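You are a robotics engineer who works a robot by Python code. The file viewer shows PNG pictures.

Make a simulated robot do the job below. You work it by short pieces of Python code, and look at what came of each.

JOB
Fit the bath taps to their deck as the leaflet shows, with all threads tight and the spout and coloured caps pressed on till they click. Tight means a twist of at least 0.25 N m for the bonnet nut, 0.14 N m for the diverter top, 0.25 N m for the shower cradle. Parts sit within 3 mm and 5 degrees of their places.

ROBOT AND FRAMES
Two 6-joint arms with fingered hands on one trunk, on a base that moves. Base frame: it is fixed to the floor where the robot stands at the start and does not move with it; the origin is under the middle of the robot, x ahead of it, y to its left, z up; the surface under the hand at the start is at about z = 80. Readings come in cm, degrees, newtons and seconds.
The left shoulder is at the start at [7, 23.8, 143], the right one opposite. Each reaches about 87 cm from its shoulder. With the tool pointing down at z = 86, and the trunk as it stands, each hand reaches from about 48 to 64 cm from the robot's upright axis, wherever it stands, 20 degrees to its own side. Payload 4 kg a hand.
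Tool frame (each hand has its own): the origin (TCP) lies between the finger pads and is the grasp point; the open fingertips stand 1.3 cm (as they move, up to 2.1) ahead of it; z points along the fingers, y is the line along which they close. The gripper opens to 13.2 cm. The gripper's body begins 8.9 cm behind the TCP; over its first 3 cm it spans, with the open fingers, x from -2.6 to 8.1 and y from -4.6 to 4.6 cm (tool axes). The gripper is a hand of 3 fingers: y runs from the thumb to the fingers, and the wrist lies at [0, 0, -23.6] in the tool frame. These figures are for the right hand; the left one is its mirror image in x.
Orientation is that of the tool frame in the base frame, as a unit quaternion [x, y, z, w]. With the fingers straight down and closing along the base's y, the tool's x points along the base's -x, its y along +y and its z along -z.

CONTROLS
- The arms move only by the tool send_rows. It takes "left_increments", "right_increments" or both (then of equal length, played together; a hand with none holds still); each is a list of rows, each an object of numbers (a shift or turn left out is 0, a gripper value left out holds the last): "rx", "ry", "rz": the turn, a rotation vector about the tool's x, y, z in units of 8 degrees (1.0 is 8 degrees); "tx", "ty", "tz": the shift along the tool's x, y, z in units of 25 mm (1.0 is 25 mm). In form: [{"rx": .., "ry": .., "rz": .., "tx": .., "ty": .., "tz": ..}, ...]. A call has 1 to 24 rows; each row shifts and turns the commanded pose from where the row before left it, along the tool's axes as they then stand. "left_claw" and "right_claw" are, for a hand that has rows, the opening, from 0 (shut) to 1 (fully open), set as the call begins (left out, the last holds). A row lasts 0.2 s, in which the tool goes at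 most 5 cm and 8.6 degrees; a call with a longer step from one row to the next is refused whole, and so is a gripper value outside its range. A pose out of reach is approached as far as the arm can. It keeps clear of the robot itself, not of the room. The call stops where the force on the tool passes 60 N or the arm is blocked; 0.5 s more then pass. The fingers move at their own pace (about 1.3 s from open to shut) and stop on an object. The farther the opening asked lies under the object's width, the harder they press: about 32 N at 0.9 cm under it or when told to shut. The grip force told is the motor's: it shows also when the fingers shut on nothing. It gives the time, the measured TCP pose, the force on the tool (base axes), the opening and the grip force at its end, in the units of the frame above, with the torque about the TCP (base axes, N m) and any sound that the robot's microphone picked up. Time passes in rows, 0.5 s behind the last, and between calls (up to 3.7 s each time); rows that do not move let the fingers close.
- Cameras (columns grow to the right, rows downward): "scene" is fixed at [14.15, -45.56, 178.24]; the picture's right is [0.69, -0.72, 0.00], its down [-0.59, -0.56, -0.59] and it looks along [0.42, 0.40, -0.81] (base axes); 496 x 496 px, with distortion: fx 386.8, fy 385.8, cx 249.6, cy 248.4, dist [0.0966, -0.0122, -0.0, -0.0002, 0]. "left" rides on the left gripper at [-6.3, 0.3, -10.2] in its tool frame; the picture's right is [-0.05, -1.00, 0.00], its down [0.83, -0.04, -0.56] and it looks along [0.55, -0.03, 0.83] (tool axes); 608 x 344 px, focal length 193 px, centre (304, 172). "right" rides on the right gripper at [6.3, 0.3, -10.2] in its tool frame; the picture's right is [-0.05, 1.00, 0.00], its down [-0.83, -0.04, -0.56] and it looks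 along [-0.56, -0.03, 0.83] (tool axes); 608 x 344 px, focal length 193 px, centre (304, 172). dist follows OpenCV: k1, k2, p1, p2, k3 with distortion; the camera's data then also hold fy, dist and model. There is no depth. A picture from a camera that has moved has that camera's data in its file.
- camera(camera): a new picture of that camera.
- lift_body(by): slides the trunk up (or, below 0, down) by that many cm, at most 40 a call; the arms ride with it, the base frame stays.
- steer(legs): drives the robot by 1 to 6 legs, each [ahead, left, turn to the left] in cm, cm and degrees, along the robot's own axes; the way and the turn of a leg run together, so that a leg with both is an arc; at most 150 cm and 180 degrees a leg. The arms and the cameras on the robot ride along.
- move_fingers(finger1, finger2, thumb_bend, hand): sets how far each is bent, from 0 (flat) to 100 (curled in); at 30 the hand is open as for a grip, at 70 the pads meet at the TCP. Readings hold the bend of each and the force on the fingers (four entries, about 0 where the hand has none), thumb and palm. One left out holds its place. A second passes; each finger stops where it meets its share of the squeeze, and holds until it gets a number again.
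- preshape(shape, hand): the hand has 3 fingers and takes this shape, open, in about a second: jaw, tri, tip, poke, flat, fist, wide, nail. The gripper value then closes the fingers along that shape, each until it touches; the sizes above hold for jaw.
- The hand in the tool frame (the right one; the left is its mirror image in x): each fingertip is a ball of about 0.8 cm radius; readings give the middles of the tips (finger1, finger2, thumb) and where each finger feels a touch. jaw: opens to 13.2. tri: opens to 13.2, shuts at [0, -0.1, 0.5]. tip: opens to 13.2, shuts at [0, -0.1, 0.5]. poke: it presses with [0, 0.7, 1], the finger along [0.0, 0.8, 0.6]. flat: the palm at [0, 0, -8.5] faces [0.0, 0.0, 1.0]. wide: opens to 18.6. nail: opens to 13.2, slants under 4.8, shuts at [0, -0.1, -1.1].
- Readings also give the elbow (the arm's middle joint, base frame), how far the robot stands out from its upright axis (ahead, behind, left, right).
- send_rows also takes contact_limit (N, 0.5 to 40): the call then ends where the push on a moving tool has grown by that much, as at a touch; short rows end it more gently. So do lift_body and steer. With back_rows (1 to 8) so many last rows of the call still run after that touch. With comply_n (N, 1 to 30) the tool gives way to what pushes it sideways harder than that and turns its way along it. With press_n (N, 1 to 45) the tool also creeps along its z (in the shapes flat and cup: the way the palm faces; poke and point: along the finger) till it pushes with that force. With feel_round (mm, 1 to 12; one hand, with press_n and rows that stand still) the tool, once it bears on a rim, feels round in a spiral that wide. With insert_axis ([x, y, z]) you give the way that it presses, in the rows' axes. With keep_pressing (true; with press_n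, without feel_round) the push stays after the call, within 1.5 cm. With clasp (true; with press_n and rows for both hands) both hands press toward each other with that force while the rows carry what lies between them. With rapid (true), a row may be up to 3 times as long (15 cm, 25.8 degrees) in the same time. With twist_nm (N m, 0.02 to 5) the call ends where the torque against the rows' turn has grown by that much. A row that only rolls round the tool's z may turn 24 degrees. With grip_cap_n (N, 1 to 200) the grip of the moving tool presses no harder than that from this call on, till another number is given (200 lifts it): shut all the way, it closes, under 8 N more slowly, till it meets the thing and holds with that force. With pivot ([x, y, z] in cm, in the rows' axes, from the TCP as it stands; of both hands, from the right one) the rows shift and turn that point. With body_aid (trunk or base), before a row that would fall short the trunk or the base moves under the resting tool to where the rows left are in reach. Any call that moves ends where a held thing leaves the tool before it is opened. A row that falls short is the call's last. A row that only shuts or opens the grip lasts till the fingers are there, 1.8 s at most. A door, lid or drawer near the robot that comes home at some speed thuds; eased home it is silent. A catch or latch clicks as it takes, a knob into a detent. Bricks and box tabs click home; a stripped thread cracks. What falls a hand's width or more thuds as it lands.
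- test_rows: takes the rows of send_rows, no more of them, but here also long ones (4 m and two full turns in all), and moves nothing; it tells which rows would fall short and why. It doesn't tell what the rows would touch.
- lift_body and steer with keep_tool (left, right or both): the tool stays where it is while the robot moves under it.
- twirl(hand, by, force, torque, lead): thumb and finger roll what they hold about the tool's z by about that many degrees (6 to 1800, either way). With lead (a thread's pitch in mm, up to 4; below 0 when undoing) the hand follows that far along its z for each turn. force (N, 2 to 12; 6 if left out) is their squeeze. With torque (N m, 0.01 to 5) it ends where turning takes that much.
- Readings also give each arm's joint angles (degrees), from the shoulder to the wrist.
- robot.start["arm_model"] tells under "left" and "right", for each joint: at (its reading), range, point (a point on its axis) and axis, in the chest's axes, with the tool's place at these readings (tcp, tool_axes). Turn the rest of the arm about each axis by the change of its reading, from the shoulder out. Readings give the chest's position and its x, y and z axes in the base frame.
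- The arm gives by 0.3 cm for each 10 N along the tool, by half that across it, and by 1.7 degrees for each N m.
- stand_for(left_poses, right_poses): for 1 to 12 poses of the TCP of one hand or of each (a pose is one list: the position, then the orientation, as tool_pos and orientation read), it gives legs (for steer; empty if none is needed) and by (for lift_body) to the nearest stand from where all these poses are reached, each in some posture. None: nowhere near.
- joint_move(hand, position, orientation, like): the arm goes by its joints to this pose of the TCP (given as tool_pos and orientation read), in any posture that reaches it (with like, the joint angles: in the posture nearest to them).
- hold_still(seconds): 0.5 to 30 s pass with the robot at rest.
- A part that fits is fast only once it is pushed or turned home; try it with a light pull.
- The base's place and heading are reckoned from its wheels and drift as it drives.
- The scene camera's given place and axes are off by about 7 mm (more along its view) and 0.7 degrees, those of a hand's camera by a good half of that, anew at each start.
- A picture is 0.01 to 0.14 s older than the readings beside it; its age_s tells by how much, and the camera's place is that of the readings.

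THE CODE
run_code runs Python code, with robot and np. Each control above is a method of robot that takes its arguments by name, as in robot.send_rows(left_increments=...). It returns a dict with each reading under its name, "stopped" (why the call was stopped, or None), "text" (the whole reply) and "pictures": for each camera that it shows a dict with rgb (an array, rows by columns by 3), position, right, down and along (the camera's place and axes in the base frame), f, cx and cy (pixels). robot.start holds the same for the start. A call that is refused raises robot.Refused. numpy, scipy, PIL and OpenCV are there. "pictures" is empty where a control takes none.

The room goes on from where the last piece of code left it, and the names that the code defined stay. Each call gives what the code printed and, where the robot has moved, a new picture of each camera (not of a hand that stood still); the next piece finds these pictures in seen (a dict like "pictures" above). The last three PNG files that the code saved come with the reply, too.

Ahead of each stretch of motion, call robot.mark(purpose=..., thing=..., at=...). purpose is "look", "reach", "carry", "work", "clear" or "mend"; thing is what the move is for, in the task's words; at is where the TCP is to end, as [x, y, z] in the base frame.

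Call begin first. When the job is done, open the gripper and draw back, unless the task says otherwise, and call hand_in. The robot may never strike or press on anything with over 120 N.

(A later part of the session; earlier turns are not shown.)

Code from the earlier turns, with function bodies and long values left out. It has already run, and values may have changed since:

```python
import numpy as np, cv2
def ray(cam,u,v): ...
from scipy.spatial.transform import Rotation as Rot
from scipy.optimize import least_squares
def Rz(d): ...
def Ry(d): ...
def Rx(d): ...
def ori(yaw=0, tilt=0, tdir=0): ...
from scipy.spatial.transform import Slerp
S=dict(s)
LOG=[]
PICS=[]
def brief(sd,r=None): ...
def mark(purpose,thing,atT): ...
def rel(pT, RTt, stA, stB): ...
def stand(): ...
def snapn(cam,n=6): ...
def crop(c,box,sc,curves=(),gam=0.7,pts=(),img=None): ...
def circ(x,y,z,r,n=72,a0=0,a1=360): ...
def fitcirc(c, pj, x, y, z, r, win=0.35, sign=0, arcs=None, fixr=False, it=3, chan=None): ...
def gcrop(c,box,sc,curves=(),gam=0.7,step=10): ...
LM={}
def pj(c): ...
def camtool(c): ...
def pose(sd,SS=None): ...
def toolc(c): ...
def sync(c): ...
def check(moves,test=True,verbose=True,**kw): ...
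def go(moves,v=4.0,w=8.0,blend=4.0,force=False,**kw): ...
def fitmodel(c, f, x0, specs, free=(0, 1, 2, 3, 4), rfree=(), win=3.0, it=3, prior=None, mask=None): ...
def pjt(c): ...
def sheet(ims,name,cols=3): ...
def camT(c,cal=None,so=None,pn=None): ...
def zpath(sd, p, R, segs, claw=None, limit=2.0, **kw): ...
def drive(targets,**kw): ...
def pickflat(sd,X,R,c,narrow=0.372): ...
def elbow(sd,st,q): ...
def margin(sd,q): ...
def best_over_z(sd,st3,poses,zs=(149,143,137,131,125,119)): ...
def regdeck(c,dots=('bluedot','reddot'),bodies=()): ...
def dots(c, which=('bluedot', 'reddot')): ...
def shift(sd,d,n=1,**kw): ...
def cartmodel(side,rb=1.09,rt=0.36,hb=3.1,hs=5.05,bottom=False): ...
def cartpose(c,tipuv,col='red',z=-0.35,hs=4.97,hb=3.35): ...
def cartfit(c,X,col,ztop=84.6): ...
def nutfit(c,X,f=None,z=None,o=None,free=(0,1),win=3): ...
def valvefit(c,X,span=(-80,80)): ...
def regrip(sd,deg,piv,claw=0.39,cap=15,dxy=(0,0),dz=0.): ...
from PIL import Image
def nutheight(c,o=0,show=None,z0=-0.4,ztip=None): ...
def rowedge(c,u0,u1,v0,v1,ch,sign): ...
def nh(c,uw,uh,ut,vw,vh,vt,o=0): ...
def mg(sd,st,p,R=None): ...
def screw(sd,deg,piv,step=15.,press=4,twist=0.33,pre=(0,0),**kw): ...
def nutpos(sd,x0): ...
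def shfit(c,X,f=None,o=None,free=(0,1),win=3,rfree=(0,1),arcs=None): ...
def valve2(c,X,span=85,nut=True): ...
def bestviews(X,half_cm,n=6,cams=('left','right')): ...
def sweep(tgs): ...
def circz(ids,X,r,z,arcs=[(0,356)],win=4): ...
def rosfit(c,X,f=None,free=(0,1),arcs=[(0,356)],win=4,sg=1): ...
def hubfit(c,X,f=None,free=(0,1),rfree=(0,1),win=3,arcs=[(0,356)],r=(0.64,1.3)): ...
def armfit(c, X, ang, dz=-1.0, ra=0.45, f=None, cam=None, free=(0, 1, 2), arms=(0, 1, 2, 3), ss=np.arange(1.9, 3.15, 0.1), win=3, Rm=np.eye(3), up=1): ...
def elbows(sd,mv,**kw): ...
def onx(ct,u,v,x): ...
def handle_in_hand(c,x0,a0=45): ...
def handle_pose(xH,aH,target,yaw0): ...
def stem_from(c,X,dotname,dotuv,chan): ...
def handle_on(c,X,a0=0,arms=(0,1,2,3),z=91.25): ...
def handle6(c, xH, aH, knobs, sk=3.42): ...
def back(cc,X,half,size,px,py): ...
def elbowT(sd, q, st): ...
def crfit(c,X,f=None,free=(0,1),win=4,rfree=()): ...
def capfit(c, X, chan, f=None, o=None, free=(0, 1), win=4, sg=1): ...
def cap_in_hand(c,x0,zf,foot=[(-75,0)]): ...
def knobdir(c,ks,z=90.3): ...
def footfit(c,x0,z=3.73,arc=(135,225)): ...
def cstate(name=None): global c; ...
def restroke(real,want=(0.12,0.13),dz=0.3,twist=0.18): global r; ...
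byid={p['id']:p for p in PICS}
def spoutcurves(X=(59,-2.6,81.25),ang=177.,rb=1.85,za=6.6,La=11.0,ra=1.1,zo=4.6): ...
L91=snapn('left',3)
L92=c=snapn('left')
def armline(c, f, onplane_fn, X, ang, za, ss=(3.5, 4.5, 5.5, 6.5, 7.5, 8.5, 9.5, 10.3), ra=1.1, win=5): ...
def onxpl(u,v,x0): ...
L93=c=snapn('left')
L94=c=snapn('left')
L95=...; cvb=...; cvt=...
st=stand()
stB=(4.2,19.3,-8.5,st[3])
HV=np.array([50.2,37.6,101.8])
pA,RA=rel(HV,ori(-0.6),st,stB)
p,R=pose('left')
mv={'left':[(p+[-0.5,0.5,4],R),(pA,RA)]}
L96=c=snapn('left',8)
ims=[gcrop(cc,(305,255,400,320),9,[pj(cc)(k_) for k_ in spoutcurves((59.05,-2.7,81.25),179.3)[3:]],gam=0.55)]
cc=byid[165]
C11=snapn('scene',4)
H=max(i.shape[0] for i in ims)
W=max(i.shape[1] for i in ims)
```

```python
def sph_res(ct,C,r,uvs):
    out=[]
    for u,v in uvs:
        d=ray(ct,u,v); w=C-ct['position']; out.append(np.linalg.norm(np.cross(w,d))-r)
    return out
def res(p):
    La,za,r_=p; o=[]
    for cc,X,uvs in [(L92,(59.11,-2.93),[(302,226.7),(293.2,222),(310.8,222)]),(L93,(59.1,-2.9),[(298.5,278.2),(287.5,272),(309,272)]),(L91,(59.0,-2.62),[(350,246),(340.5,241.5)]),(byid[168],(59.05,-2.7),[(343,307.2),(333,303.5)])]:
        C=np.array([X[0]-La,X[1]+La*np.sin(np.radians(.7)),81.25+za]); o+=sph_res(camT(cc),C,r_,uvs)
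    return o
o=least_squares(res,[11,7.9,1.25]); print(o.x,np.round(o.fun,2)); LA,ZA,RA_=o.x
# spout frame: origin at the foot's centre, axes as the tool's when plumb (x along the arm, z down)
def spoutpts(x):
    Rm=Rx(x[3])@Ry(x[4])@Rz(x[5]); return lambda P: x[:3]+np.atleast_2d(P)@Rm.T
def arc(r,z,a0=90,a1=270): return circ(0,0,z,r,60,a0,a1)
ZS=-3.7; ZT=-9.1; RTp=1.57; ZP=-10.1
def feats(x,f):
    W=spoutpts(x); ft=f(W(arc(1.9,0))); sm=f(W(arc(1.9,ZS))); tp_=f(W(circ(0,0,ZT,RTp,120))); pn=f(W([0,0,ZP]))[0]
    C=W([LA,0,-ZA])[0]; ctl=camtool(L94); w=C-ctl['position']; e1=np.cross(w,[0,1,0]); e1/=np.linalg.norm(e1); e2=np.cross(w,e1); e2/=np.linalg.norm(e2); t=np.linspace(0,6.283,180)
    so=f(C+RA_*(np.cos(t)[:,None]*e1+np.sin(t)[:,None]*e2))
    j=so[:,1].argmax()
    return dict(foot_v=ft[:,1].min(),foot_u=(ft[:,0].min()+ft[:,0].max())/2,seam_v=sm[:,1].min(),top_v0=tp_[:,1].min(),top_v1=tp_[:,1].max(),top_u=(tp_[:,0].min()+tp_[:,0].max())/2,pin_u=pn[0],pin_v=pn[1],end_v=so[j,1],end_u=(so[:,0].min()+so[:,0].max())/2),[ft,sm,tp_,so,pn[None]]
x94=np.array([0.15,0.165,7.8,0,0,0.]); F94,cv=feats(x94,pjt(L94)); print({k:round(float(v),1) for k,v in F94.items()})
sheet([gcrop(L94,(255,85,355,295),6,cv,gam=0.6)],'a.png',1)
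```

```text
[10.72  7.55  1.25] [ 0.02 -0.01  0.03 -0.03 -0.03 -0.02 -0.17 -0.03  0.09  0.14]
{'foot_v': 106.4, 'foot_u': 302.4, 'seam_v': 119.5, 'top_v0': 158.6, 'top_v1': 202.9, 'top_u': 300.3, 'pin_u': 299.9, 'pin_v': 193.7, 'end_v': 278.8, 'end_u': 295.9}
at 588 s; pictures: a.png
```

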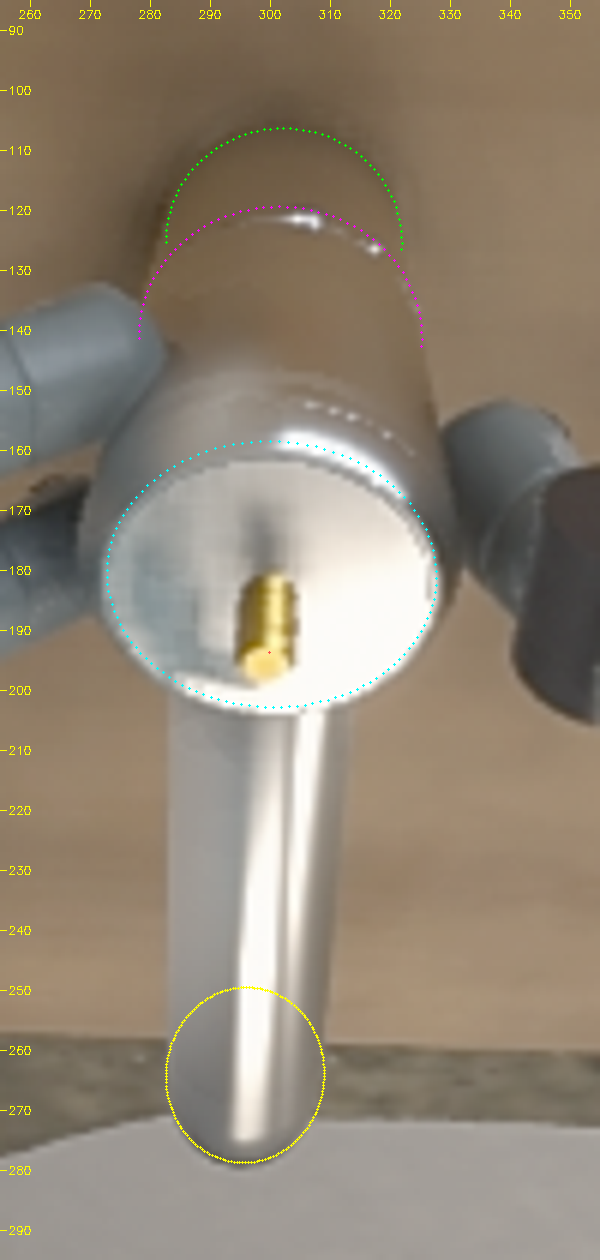

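```python
x93=np.array([0.0,-0.05,7.8,0,0,0.]); F93,_=feats(x93,pjt(L93))
O93=dict(foot_v=103.8,foot_u=304.6,seam_v=119.5,top_v0=159.7,top_v1=202.3,top_u=304.1,pin_u=303.3,pin_v=193.6,end_v=278.2,end_u=298.5)
BI={k:O93[k]-F93[k] for k in O93}; print({k:round(float(v),1) for k,v in BI.items()})
def spoutpose(O,x0=None,show=True):
    f=pjt(L94); sg=dict(foot_v=1.0,foot_u=0.5)
    def res(x):
        F,_=feats(x,f); return [(F[k]+BI[k]-O[k])/sg.get(k,0.4) for k in O]+[x[3]/3]
    o=least_squares(res,x93 if x0 is None else x0,diff_step=None,x_scale=[1,1,1,5,5,5],jac='3-point')
    x=o.x; W=spoutpts(x); print('foot',x[:3].round(2),'rx %.1f ry %.1f rz %.1f'%tuple(x[3:]),'grip point',W([0,0,-7.3])[0].round(2),'res',np.round(o.fun,1)); return x
x94=spoutpose(dict(foot_v=105.0,foot_u=302.4,seam_v=121.0,top_v0=161.7,top_v1=204.2,top_u=300.2,pin_u=299.0,pin_v=195.7,end_v=279.3,end_u=295.5))
x95=spoutpose(dict(foot_v=103.0,foot_u=302.6,seam_v=120.4,top_v0=162.7,top_v1=204.2,top_u=299.7,pin_u=298.0,pin_v=196.3,end_v=276.0,end_u=295.3))
x96=spoutpose(dict(foot_v=97.0,foot_u=303.0,seam_v=117.3,top_v0=165.7,top_v1=204.0,top_u=299.7,pin_u=298.5,pin_v=198.0,end_v=266.3,end_u=295.3))
sheet([gcrop(L96,(255,85,355,295),6,feats(x96,pjt(L94))[1],gam=0.6)],'a.png',1)
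```

```text
{'foot_v': -1.1, 'foot_u': -0.1, 'seam_v': 1.8, 'top_v0': 3.4, 'top_v1': 1.1, 'top_u': -0.1, 'pin_u': -0.8, 'pin_v': 1.9, 'end_v': 0.2, 'end_u': 0.3}
foot [0.1  0.15 7.74] rx 0.1 ry -0.0 rz 0.3 grip point [0.1  0.17 0.44] res [-0.   0.  -0.1  0.3 -0.3 -0.1  0.1 -0.   0.1 -0.   0. ]
foot [-0.03  0.14  7.8 ] rx 0.4 ry -1.4 rz 0.4 grip point [0.14 0.19 0.5 ] res [ 0.4  0.1 -0.3  0.4 -0.7 -0.5  0.4  0.2  0.2 -0.   0.1]
foot [-0.58  0.13  7.86] rx 0.3 ry -5.8 rz 0.7 grip point [0.16 0.18 0.59] res [ 0.5  0.  -0.2  0.1 -1.8  0.2 -0.1  1.2  0.4 -0.   0.1]
at 588 s; pictures: a.png
```

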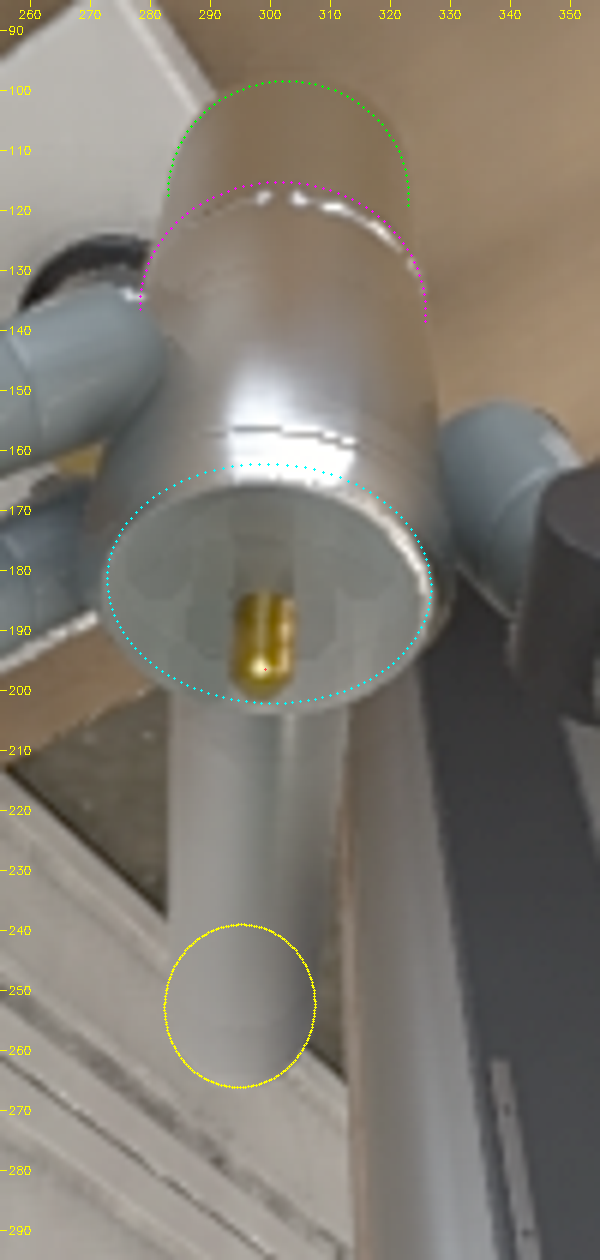

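```python
def leanpose(th,zfoot,X=(49.48,37.44),yaw=-0.6):
    R=ori(yaw,th,180); g=np.array([X[0],X[1],zfoot+7.3]); return g-R@np.array([0.16,0.18,0.55]),R
print(leanpose(10,90.3)[1]@np.array([-np.sin(np.radians(10)),0,np.cos(np.radians(10))]))
for st3 in [(4.2,19.3,-8.5),(4.2,19.3,-16),(4.2,19.3,-24),(0,19.3,-10),(0,19.3,-18),(-4,19.3,-10),(-4,19.3,-16),(-8,19.3,-12),(4.2,12,-4),(4.2,12,-12)]:
    print(st3,[(th,int(mg('left',(*st3,149),*leanpose(th,90.5))[0]),int(mg('left',(*st3,149),*leanpose(th,85.9))[0])) for th in (6,12,18,24,30)], mg('left',(*st3,149),*leanpose(12,90.5))[1].round(0))
```

```text
[-0. -0. -1.]
(4.2, 19.3, -8.5) [(6, 5, 10), (12, 1, 9), (18, -20, 6), (24, -22, 4), (30, -23, 3)] [  10.    2.    0.   91.    4. -113.   99.]
(4.2, 19.3, -16) [(6, 6, 14), (12, 2, 10), (18, -20, 6), (24, -22, 3), (30, -24, 0)] [   3.   14.    0.   98.   18. -113.  108.]
(4.2, 19.3, -24) [(6, 13, 19), (12, 8, 14), (18, 3, 9), (24, -20, 5), (30, -22, 2)] [  -6.   28.    0.  104.   35. -106.  121.]
(0, 19.3, -10) [(6, 7, 13), (12, 3, 12), (18, 1, 9), (24, -20, 8), (30, -20, 9)] [  16.    5.    0.   83.    7. -111.   99.]
(0, 19.3, -18) [(6, 8, 16), (12, 4, 12), (18, 0, 8), (24, -21, 6), (30, -22, 4)] [   9.   17.    0.   90.   21. -111.  108.]
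(-4, 19.3, -10) [(6, 10, 13), (12, 7, 13), (18, 5, 13), (24, 4, 13), (30, 7, -21)] [  24.    5.    0.   71.    7. -108.   98.]
(-4, 19.3, -16) [(6, 9, 17), (12, 6, 14), (18, 3, 12), (24, 1, 11), (30, 1, 9)] [  18.   13.    0.   78.   16. -109.  103.]
(-8, 19.3, -12) [(6, 13, 16), (12, 11, 16), (18, 10, 13), (24, 11, -21), (30, -21, -22)] [  31.    8.    0.   61.    8. -104.   98.]
(4.2, 12, -4) [(6, 6, 14), (12, 2, 10), (18, -20, 7), (24, -21, 5), (30, -22, 5)] [  13.    8.    0.   88.    8. -112.   93.]
(4.2, 12, -12) [(6, 9, 16), (12, 4, 11), (18, 0, 7), (24, -21, 4), (30, -23, 2)] [   4.   20.    0.   95.   24. -110.  104.]
at 588 s; pictures: none, as the robot has not moved
```

```python
for st3 in [(4.0,19.3,-26),(4.0,19.3,-30),(4.0,19.3,-36),(4.0,19.3,-44.3),(0,19.3,-26),(-4,19.3,-26)]:
    print(st3,[(th,int(mg('left',(*st3,149),*leanpose(th,90.5))[0]),int(mg('left',(*st3,149),*leanpose(th,85.9))[0])) for th in (0,6,12,18,24,30)])
    for th in (6,18,28): 
        q=mg('left',(*st3,149),*leanpose(th,90.5))[1]; print('    ',th,q.round(0),elbowT('left',q,(*st3,149)).round(0), mg('left',(*st3,149),*leanpose(th,85.9))[1].round(0))
```

```text
(4.0, 19.3, -26) [(0, 22, 27), (6, 16, 21), (12, 11, 16), (18, 6, 11), (24, 1, 7), (30, -21, 3)]
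     6 [-13.  34.   0. 110.  36. -98. 127.] [ 26.  55. 122.] [-13.  28.   0. 102.  31. -93. 121.]
     18 [  -4.   31.    0.   99.   40. -109.  122.] [ 29.  52. 121.] [  -3.   27.    0.   91.   35. -103.  116.]
     28 [   3.   28.    0.   87.   41. -115.  117.] [ 32.  49. 121.] [   4.   25.    0.   79.   35. -110.  112.]
(4.0, 19.3, -30) [(0, 27, 32), (6, 24, 26), (12, 18, 21), (18, 12, 15), (24, 6, 10), (30, 1, 6)]
     6 [-20.  43.   0. 112.  44. -91. 134.] [ 29.  58. 126.] [-18.  36.   0. 104.  37. -88. 127.]
     18 [ -11.   39.    0.  101.   49. -103.  127.] [ 31.  55. 124.] [ -9.  33.   0.  93.  43. -99. 121.]
     28 [  -3.   35.    0.   90.   50. -112.  122.] [ 33.  52. 123.] [  -1.   31.    0.   82.   43. -107.  116.]
(4.0, 19.3, -36) [(0, 15, 31), (6, 18, 32), (12, 22, 32), (18, 26, 25), (24, 18, 19), (30, 11, 13)]
     6 [-35.  61.   0. 115.  56. -73. 147.] [ 35.  61. 135.] [-29.  47.   0. 107.  47. -77. 137.]
     18 [-23.  54.   0. 104.  63. -88. 135.] [ 35.  58. 130.] [-19.  44.   0.  96.  54. -89. 128.]
     28 [ -14.   47.    0.   94.   64. -101.  128.] [ 36.  55. 127.] [ -10.   40.    0.   85.   56. -100.  122.]
(4.0, 19.3, -44.3) [(0, -25, 11), (6, -23, 12), (12, -22, 15), (18, -20, 19), (24, 5, 23), (30, 15, 27)]
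     6 [-53.  77.   0. 116.  65. -52. 159.] [ 45.  56. 142.] [-50.  67.   0. 109.  58. -53. 152.]
     18 [-59.  93.   0. 107.  94. -42. 143.] [ 50.  52. 147.] [-38.  60.   0.  99.  70. -69. 136.]
     28 [-36.  68.   0.  97.  86. -76. 132.] [ 43.  56. 137.] [-27.  54.   0.  89.  73. -84. 127.]
(0, 19.3, -26) [(0, 20, 26), (6, 15, 20), (12, 10, 15), (18, 5, 11), (24, 1, 7), (30, -21, 4)]
     6 [  -6.   32.    0.  102.   36. -100.  122.] [ 25.  53. 122.] [ -5.  28.   0.  95.  31. -94. 118.]
     18 [   3.   30.    0.   90.   38. -110.  117.] [ 28.  50. 121.] [   4.   26.    0.   82.   33. -104.  112.]
     28 [  11.   27.    0.   77.   37. -115.  112.] [ 31.  47. 122.] [  13.   24.    0.   68.   32. -109.  107.]
(-4, 19.3, -26) [(0, 19, 25), (6, 14, 20), (12, 9, 16), (18, 5, 12), (24, 2, 9), (30, -20, 7)]
     6 [   2.   31.    0.   94.   34. -100.  118.] [ 23.  51. 122.] [  2.  27.   0.  86.  30. -94. 114.]
     18 [  11.   28.    0.   80.   34. -109.  112.] [ 27.  47. 122.] [  12.   25.    0.   71.   30. -103.  108.]
     28 [  20.   26.    0.   66.   32. -115.  107.] [ 30.  45. 123.] [  22.   23.    0.   55.   28. -107.  102.]
at 588 s; pictures: none, as the robot has not moved
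```

```python
r=drive([(4.1,19.3,-31.)]); brief('left',r)
L97=c=snapn('left',8)
sheet([gcrop(cc,(255,85,355,295),6,[],gam=0.6) for cc in (L96,L97)],'a.png',2)
```

```text
stand [  4.31  19.68 -30.89 148.88] stop: None
  > left_touch: [[-0.89, 1.73, 0.49], [0.99, 2.04, 0.44], [0.1, -1.67, 0.39]]
t=589.9 left T [ 53.86  18.56 101.92] yaw -23.1 tilt 0.3 F [ 0.25  0.19 -4.  ] M [-0.06 -0.08 -0.03] w 2.91 g 32.0 q [4.0, 1.9, 0.0, 106.8, 2.4, -110.7, 98.5] stop: None
at 590 s; pictures: scene, right, left, a.png
```

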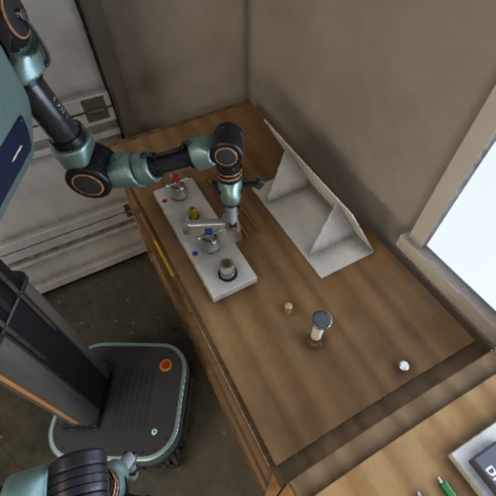

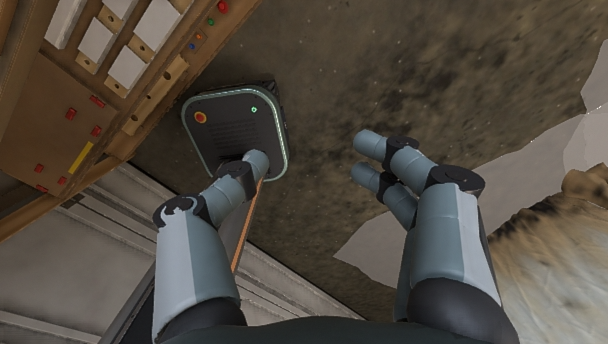

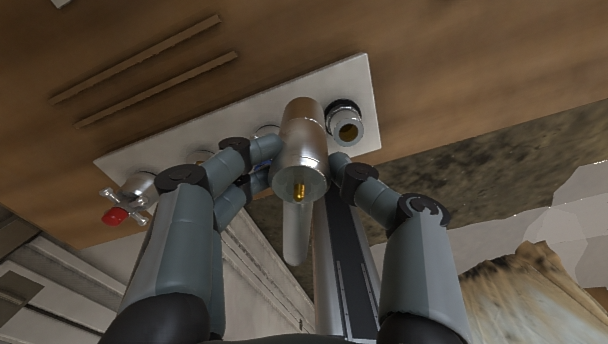

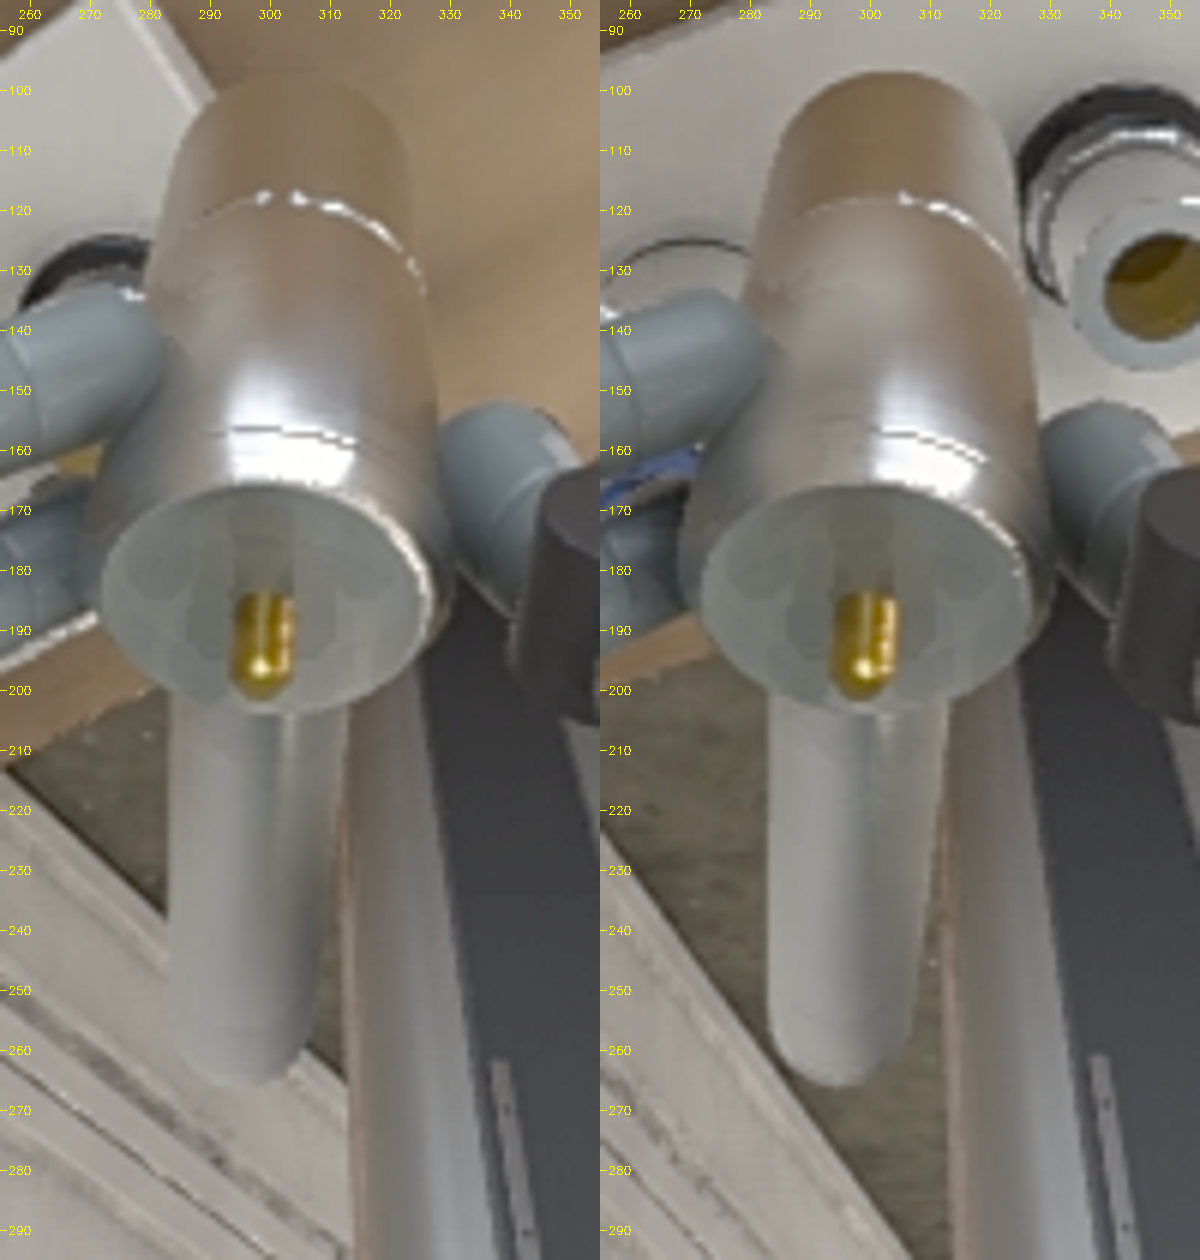

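```python
x97=spoutpose(dict(foot_v=96.9,foot_u=303.3,seam_v=117.4,top_v0=165.7,top_v1=204.0,top_u=299.7,pin_u=298.5,pin_v=198.0,end_v=266.2,end_u=295.3))
def spout_target(x,foot,ang=179.6):
    # tool pose that puts the spout plumb with its foot at 'foot' and its arm toward ang
    Rm=Rx(x[3])@Ry(x[4])@Rz(x[5]); R=ori(ang-180)@Rm.T; return np.array(foot,float)-R@x[:3],R
ph,Rh_=spout_target(x97,[49.48,37.44,91.3]); print(ph)
p,R=pose('left')
Rmid=Slerp([0,1],Rot.from_matrix([R,Rh_]))(0.55).as_matrix()
mv={'left':[([54.3,30,101.7],Rmid),(ph+[0.8,-0.6,1.8],Rh_),(ph,Rh_)]}
print(check(mv,v=2.2,w=5,blend=3))
r=go(mv,v=2.2,w=5,blend=3)
L98=c=snapn('left',8)
sheet([gcrop(c,(245,65,365,295),6,[pj(c)(circ(49.48,37.44,84.3,2.9,50)),pj(c)(circ(49.48,37.44,85.85,0.92,30))],gam=0.6)],'a.png',1)
```

```text
foot [-0.57  0.11  7.87] rx 0.5 ry -5.8 rz 0.7 grip point [0.17 0.17 0.6 ] res [ 0.6 -0.  -0.3  0.2 -1.8  0.2 -0.2  1.2  0.4 -0.   0.2]
[49.71 37.27 99.18]
left 11 rows, ik 0.01 dq 6 end [-22.  46.   0. 114.  46. -90. 138.] min [ -22.    2.    0.  107.    2. -111.   98.] max [  4.  47.   0. 115.  47. -90. 139.] elbow l 36.0 59.0 z 117.0
True
t=593.0 left T [49.31 37.26 99.09] yaw 0.3 tilt 6.0 F [ 1.   -1.15 -3.8 ] M [ 0.   -0.17  0.02] w 2.91 g 32.5 q [-22.6, 46.4, 0.0, 114.9, 46.4, -89.5, 138.8] stop: None
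  > left_touch: [[-0.91, 1.71, 0.56], [1.04, 1.98, 0.46], [0.09, -1.68, 0.4]]
at 593 s; pictures: scene, left, a.png
```

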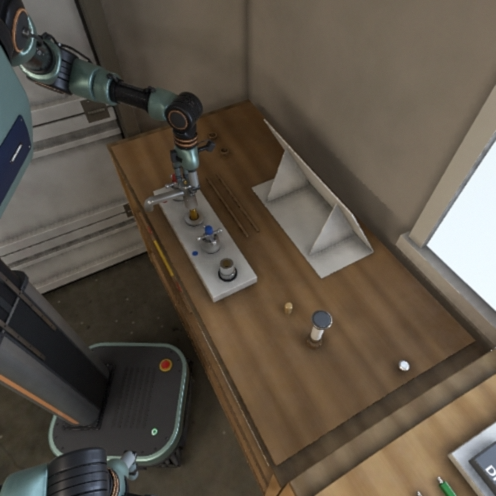

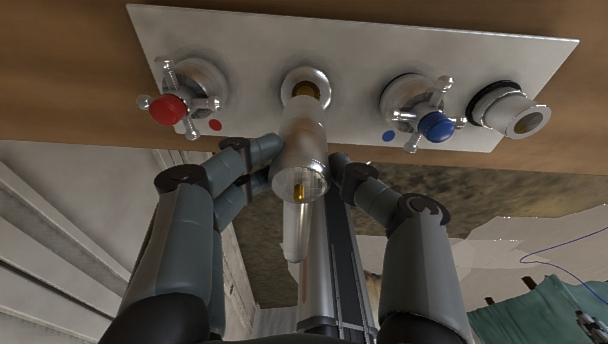

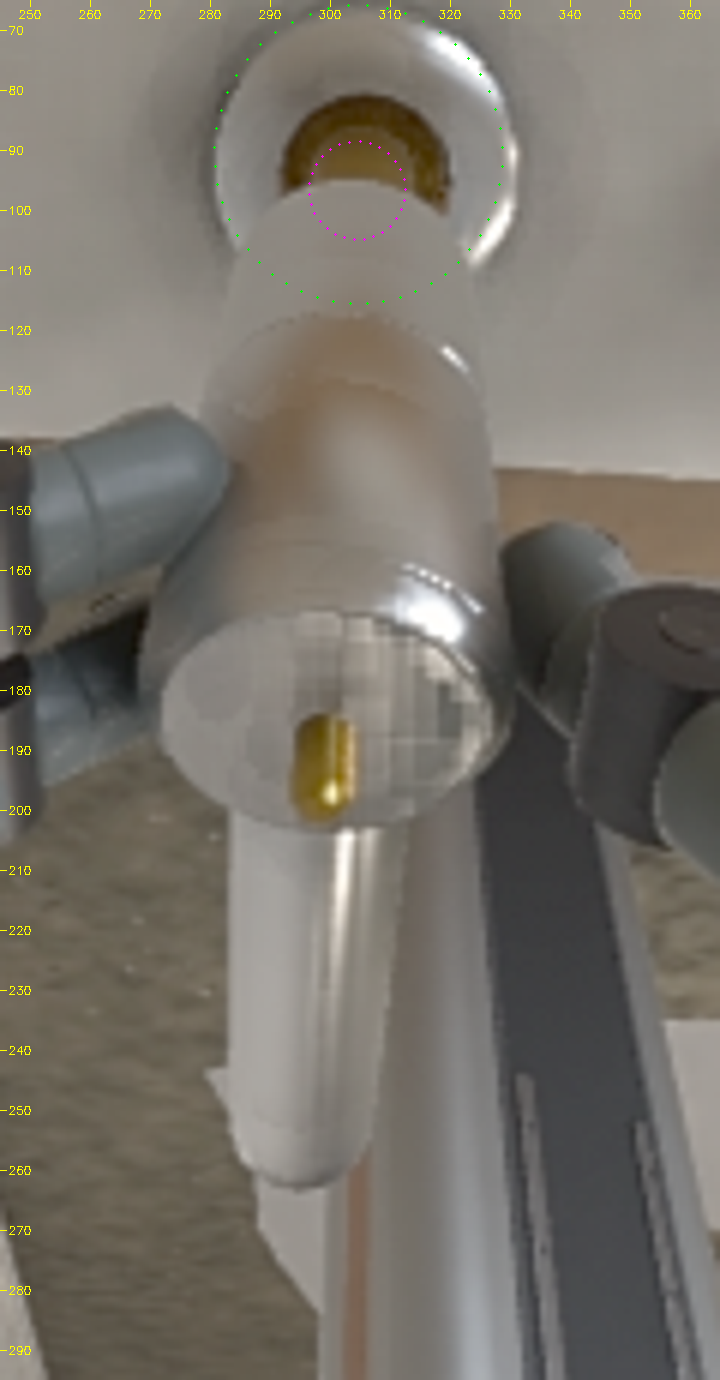

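```python
c=L98; ims=[]
dots(c)
x,rs,e,cvr=fitmodel(c,pj(c),[49.4,37.3,85.85,0,0],[(1.55,0,[(-100,100)],0)],free=(0,1),rfree=(0,),win=3); print('rosette hole',x[:3],rs,e)
x2,rs,e,cvr2=fitmodel(c,pj(c),[49.4,37.3,84.4,0,0],[(2.9,0,[(-125,125)],0)],free=(0,1),rfree=(0,),win=3); print('rosette rim',x2[:3],rs,e)
x98=spoutpose(dict(foot_v=94.8,foot_u=303.5,seam_v=116.8,top_v0=166.5,top_v1=203.5,top_u=299.7,pin_u=298.5,pin_v=198.0,end_v=263.0,end_u=295.3))
xb,rs,e,cvb=fitmodel(c,pjt(c),x98[:5],[(1.9,0,[(95,265)],0)],free=(0,1),win=2.5); print('foot',xb,e)
xb97,rs,e,cvb97=fitmodel(L97,pjt(c),x97[:5],[(1.9,0,[(85,275)],0)],free=(0,1),rfree=(0,),win=2.5); print('foot97',xb97,rs,e)
p,R=toolc(c); print('tool',p,'foot (model)',p+R@x98[:3],'foot (edge)',p+R@xb[:3])
sheet([gcrop(c,(270,55,340,135),12,[cvr[0],cvr2[0],cvb[0]],gam=0.7),gcrop(c,(270,55,340,135),12,[],gam=0.7)],'a.png',2)
Image.fromarray(crop(c,(0,0,608,180),3,[pj(c)(np.array([LM[k] for k in ('dFL','dFR','dNL','dNR','reddot','bluedot')]))])).save('b.png')
```

```text
189 bluedot [44.36 25.43 84.32] d [-0.03  0.01] r 0.87 e 0.011
189 reddot [44.46 49.35 84.32] d [-0.04 -0.01] r 0.86 e 0.008
rosette hole [49.6  37.3  85.85] [1.64] 0.11828740587904893
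rosette rim [49.26 37.28 84.4 ] [3.06] 0.147719714656522
foot [-0.7   0.1   7.95] rx 0.6 ry -7.1 rz 0.9 grip point [0.21 0.17 0.7 ] res [ 1.2 -0.  -0.5  0.  -2.   0.3 -0.2  1.6  0.3 -0.   0.2]
foot [-0.89  0.09  7.95  0.55 -7.14] 0.1311088231756381
foot97 [-0.67  0.08  7.87  0.49 -5.84] [1.95] 0.10699062415648186
tool [49.41 37.3  99.  ] foot (model) [49.27 37.45 91.03] foot (edge) [49.47 37.45 91.01]
at 593 s; pictures: a.png, b.png
```

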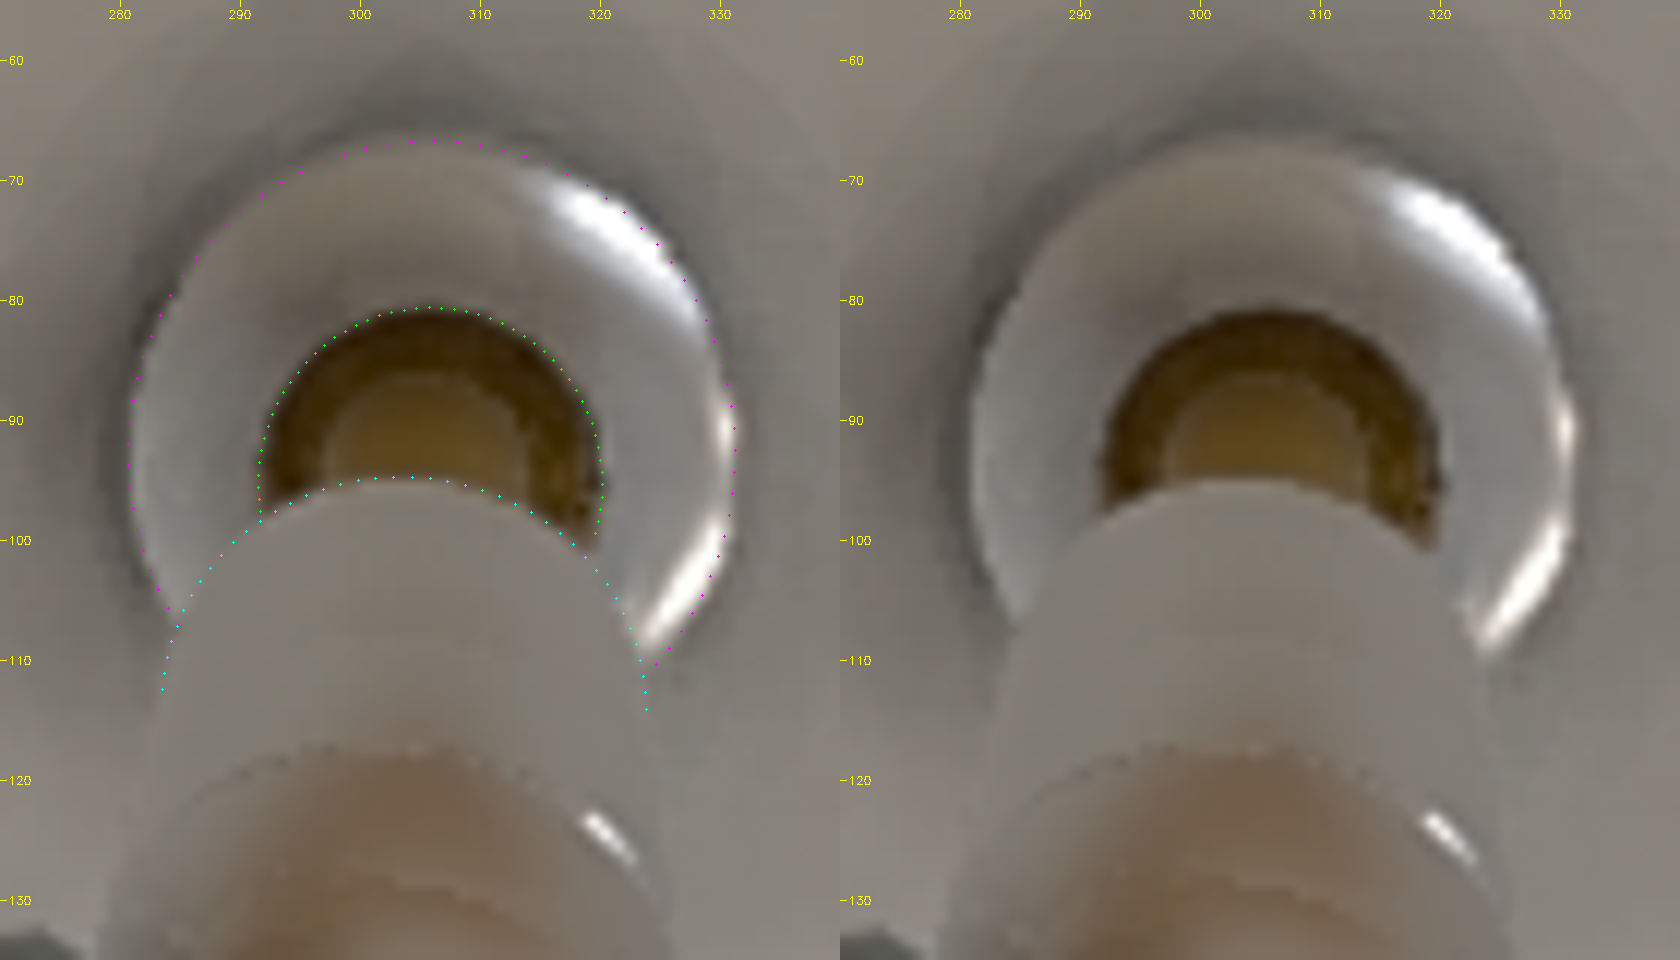

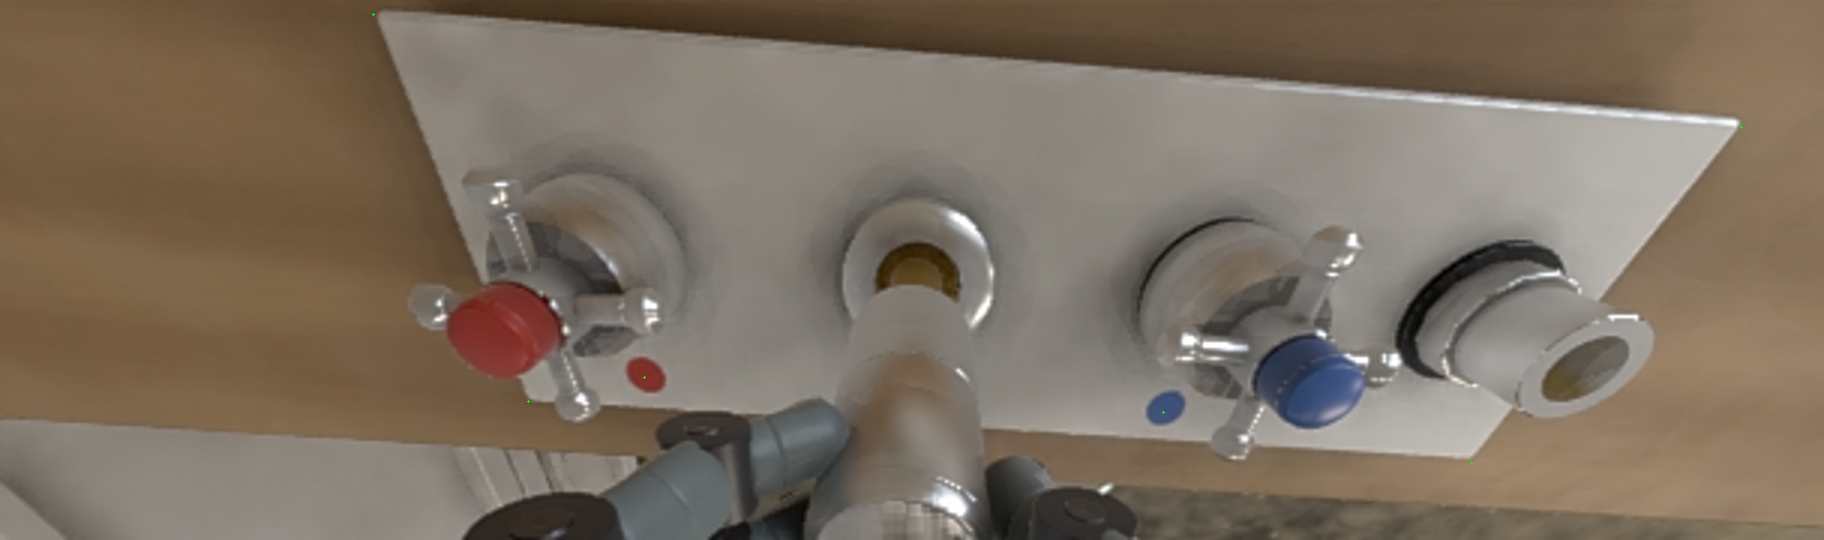

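```python
xp,rs,e,cvp=fitmodel(c,pj(c),[49.6,37.35,85.4,0,0],[(0.95,0,[(-90,90)],-1)],free=(0,1),win=2.5); print('pin base',xp[:3],rs,e)
xp2,rs,e,cvp=fitmodel(c,pj(c),[49.6,37.35,85.4,0,0],[(0.95,0,[(-90,90)],-1)],free=(0,1),rfree=(0,),win=2.5); print('pin base',xp2[:3],rs,e)
sync(c)
xS=np.array([-0.82,0.09,7.95,0.5,-7.1,0.9]); SPG=np.array([49.61,37.35])
pt,Rt=spout_target(xS,[*SPG,85.85],179.75); print(pt,pose('left')[0])
```

```text
pin base [49.65 37.36 85.4 ] [0.95] 0.24648443161730915
pin base [49.56 37.35 85.4 ] [1.03] 0.09140722406835079
[49.78 37.19 93.84] [49.41 37.3  99.  ]
at 593 s; pictures: none, as the robot has not moved
```

```python
SPG=np.array([49.60,37.35]); pt,Rt=spout_target(xS,[*SPG,85.85],179.75)
mark('carry','spout',pt)
r=zpath('left',pt,Rt,[(4.45,0.3),(3.05,0.15),(0.3,0.3)],limit=2.0)
L99=c=snapn('left',8); p,R=toolc(c); print(p)
sheet([gcrop(c,(245,65,365,295),6,[pjt(c)(spoutpts(xS)(arc(1.95,0)))],gam=0.6)],'a.png',1)
```

```text
t=595.5 left T [49.89 37.19 97.61] yaw 0.7 tilt 7.1 F [-0.44  0.07 -3.3 ] M [-0.03 -0.1   0.  ] w 2.91 g 31.8 q [-20.0, 42.6, 0.0, 111.1, 44.2, -91.3, 135.6] stop: stopped in row 10 (left hand): the force on the tool changed by as much as was asked; the commanded pose now lies on the row's line, as far along as the tool got
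  > left_touch: [[-0.86, 1.7, 0.5], [1.07, 1.91, 0.44], [0.12, -1.74, 0.43]]
  above ref: 3.77 23 rows
[49.89 37.15 97.73]
at 596 s; pictures: scene, left, a.png
```

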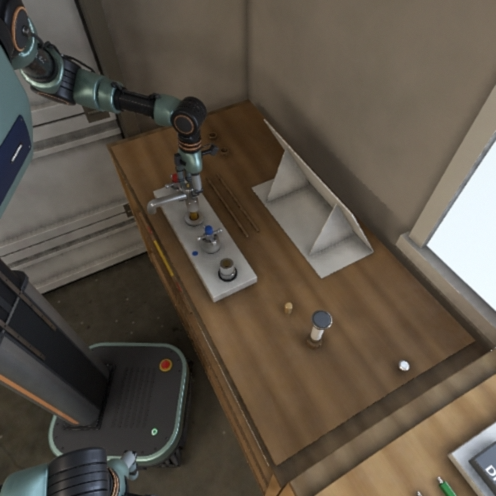

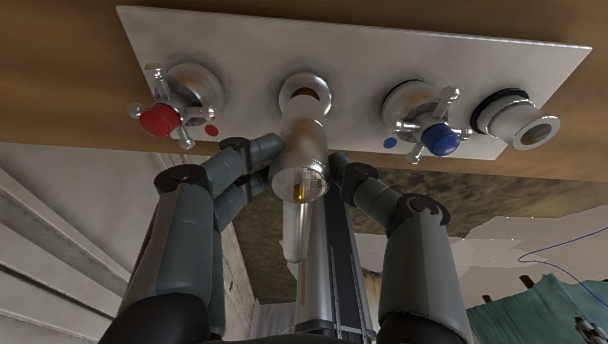

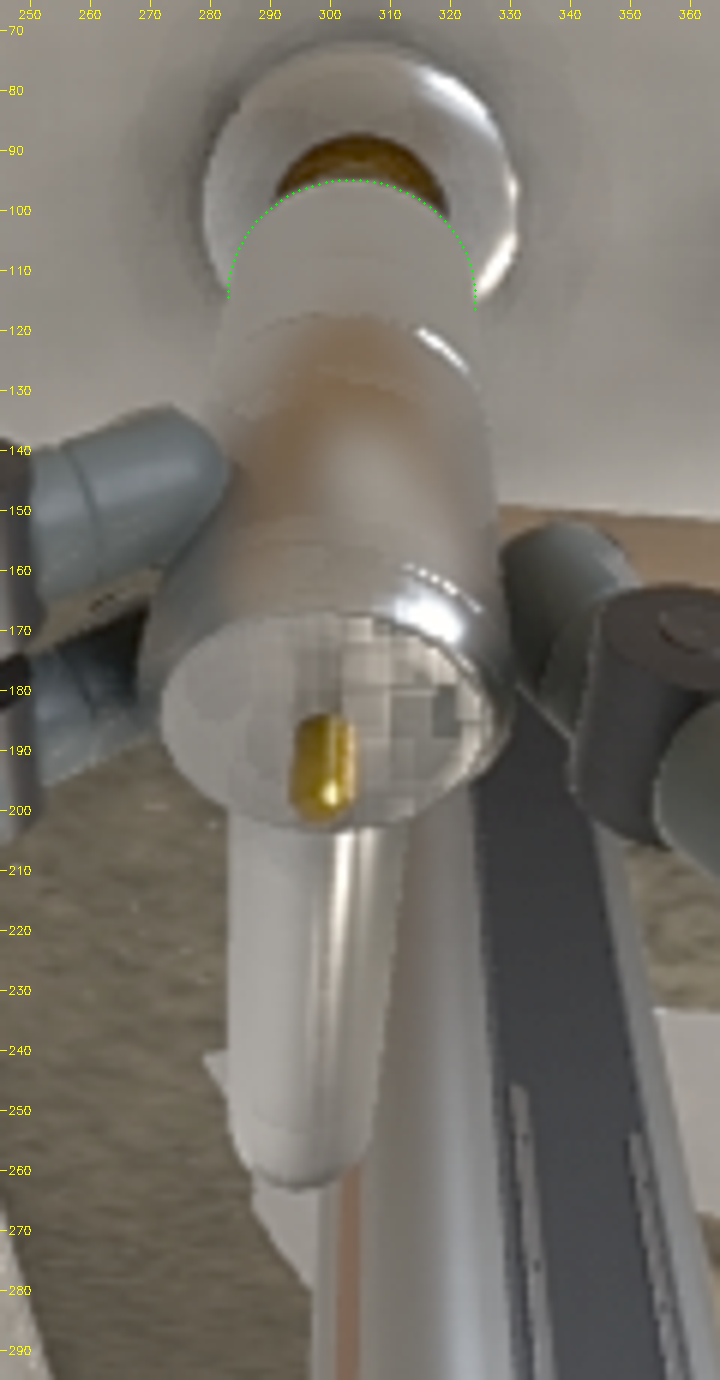

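```python
def spigmeas(c,xS):
    ims=[]
    x,rs,e,cvr=fitmodel(c,pj(c),[49.6,37.3,85.85,0,0],[(1.64,0,[(-60,60)],0)],free=(0,1),win=3); print('rosette hole',x[:3],round(e,2),'(L98: 49.60 37.30)')
    x2,rs,e,cvr2=fitmodel(c,pj(c),[49.3,37.3,84.4,0,0],[(3.06,0,[(-105,105)],0)],free=(0,1),win=3); print('rosette rim',x2[:3],round(e,2),'(L98: 49.26 37.28)')
    dd=[]
    for n in ('bluedot','reddot'):
        uv=pj(c)(LM[n]+[0.15,-0.07,0])[0]; Xf,rr,e=fitcirc(c,pj(c),LM[n][0]+.15,LM[n][1]-.07,LM[n][2],.87,sign=1,chan=(1,.5,0) if n=='bluedot' else (0,1,1),win=.4); dd.append(Xf[:2]-LM[n][:2]); print(n,Xf,round(e,3))
    print('spigot by dots',np.mean(dd,0)+[49.46,37.43])
    xb,rs,e,cvb=fitmodel(c,pjt(c),xS[:5],[(1.95,0,[(95,265)],0)],free=(0,1),win=2.5); p,R=toolc(c); print('foot in tool',xb[:3],round(e,2),'table',p+R@xb[:3])
    return gcrop(c,(265,60,345,140),10,[cvr[0],cvr2[0],cvb[0]],gam=0.7)
sheet([spigmeas(L98,xS),spigmeas(L99,xS)],'a.png',2)
print(r['text'])
```

```text
rosette hole [49.6  37.3  85.85] 0.07 (L98: 49.60 37.30)
rosette rim [49.26 37.27 84.4 ] 0.16 (L98: 49.26 37.28)
bluedot [44.36 25.43 84.32] 0.011
reddot [44.46 49.35 84.32] 0.008
spigot by dots [49.61 37.35]
foot in tool [-0.84  0.09  7.95] 0.12 table [49.41 37.44 91.01]
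rosette hole [49.5  37.26 85.85] 0.09 (L98: 49.60 37.30)
rosette rim [49.12 37.24 84.4 ] 0.21 (L98: 49.26 37.28)
bluedot [44.21 25.34 84.32] 0.006
reddot [44.35 49.36 84.32] 0.007
spigot by dots [49.48 37.31]
foot in tool [-0.84  0.09  7.95] 0.17 table [49.73 37.32 89.74]
time: 595.5
left_tool_pos: [58.41, 20.58, 97.61]
left_orientation: [0.15, 0.987, 0.014, -0.06]
left_contact_force: [-0.4, 0.2, -3.3]
left_moment: [-0.06, -0.09, 0.0]
left_gripper_width: 2.91
left_finger_force: 31.8
left_shape: tip
left_bend: [62.0, 60.0, 61.0]
left_finger forces: [15.9, 16.8, 0.1, 0.0, 28.9, 0.1]
left_fingertips: [[-1.12, 2.11, 0.53], [1.2, 2.36, 0.52], [0.0, -2.24, 0.23]]
left_touch: [[-0.86, 1.7, 0.5], [1.07, 1.91, 0.44], [0.12, -1.74, 0.43]]
left_joint angles: [-20.0, 42.6, 0.0, 111.1, 44.2, -91.3, 135.6]
left_elbow: [44.79, 46.9, 125.76]
right_tool_pos: [1.42, -26.2, 96.48]
right_orientation: [0.89, -0.456, -0.002, 0.001]
right_contact_force: [-0.2, -0.1, -0.6]
right_moment: [0.02, 0.01, -0.01]
right_gripper_width: 5.5
right_finger_force: 0.1
right_shape: tip
right_bend: [53.0, 53.0, 54.0]
right_finger forces: [0.1, 0.0, 0.0, 0.0, 0.0, 0.0]
right_fingertips: [[1.15, 3.5, 0.47], [-1.21, 3.56, 0.49], [0.0, -3.61, 0.49]]
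right_joint angles: [-28.5, 36.6, 0.0, 119.2, 31.7, -85.9, 112.2]
right_elbow: [-24.34, -8.2, 124.8]
left joints allow a turn about the tool's z of: [300.0, -30.0]
trunk travel left (down, up): [-93.6, 0.4]
robot x, y, heading: [9.66, 17.99, -48.8]
stands out: [39.2, 26.7, 53.0, 50.3]
chest position: [9.85, 17.93, 149.05]
chest axes: [[0.6577, -0.7533, -0.0011], [0.7533, 0.6577, -0.0006], [0.0011, -0.0005, 1.0]]
stops so far: 1
stopped in row 10 (left hand): the force on the tool changed by as much as was asked; the commanded pose now lies on the row's line, as far along as the tool got
at 596 s; pictures: a.png
```

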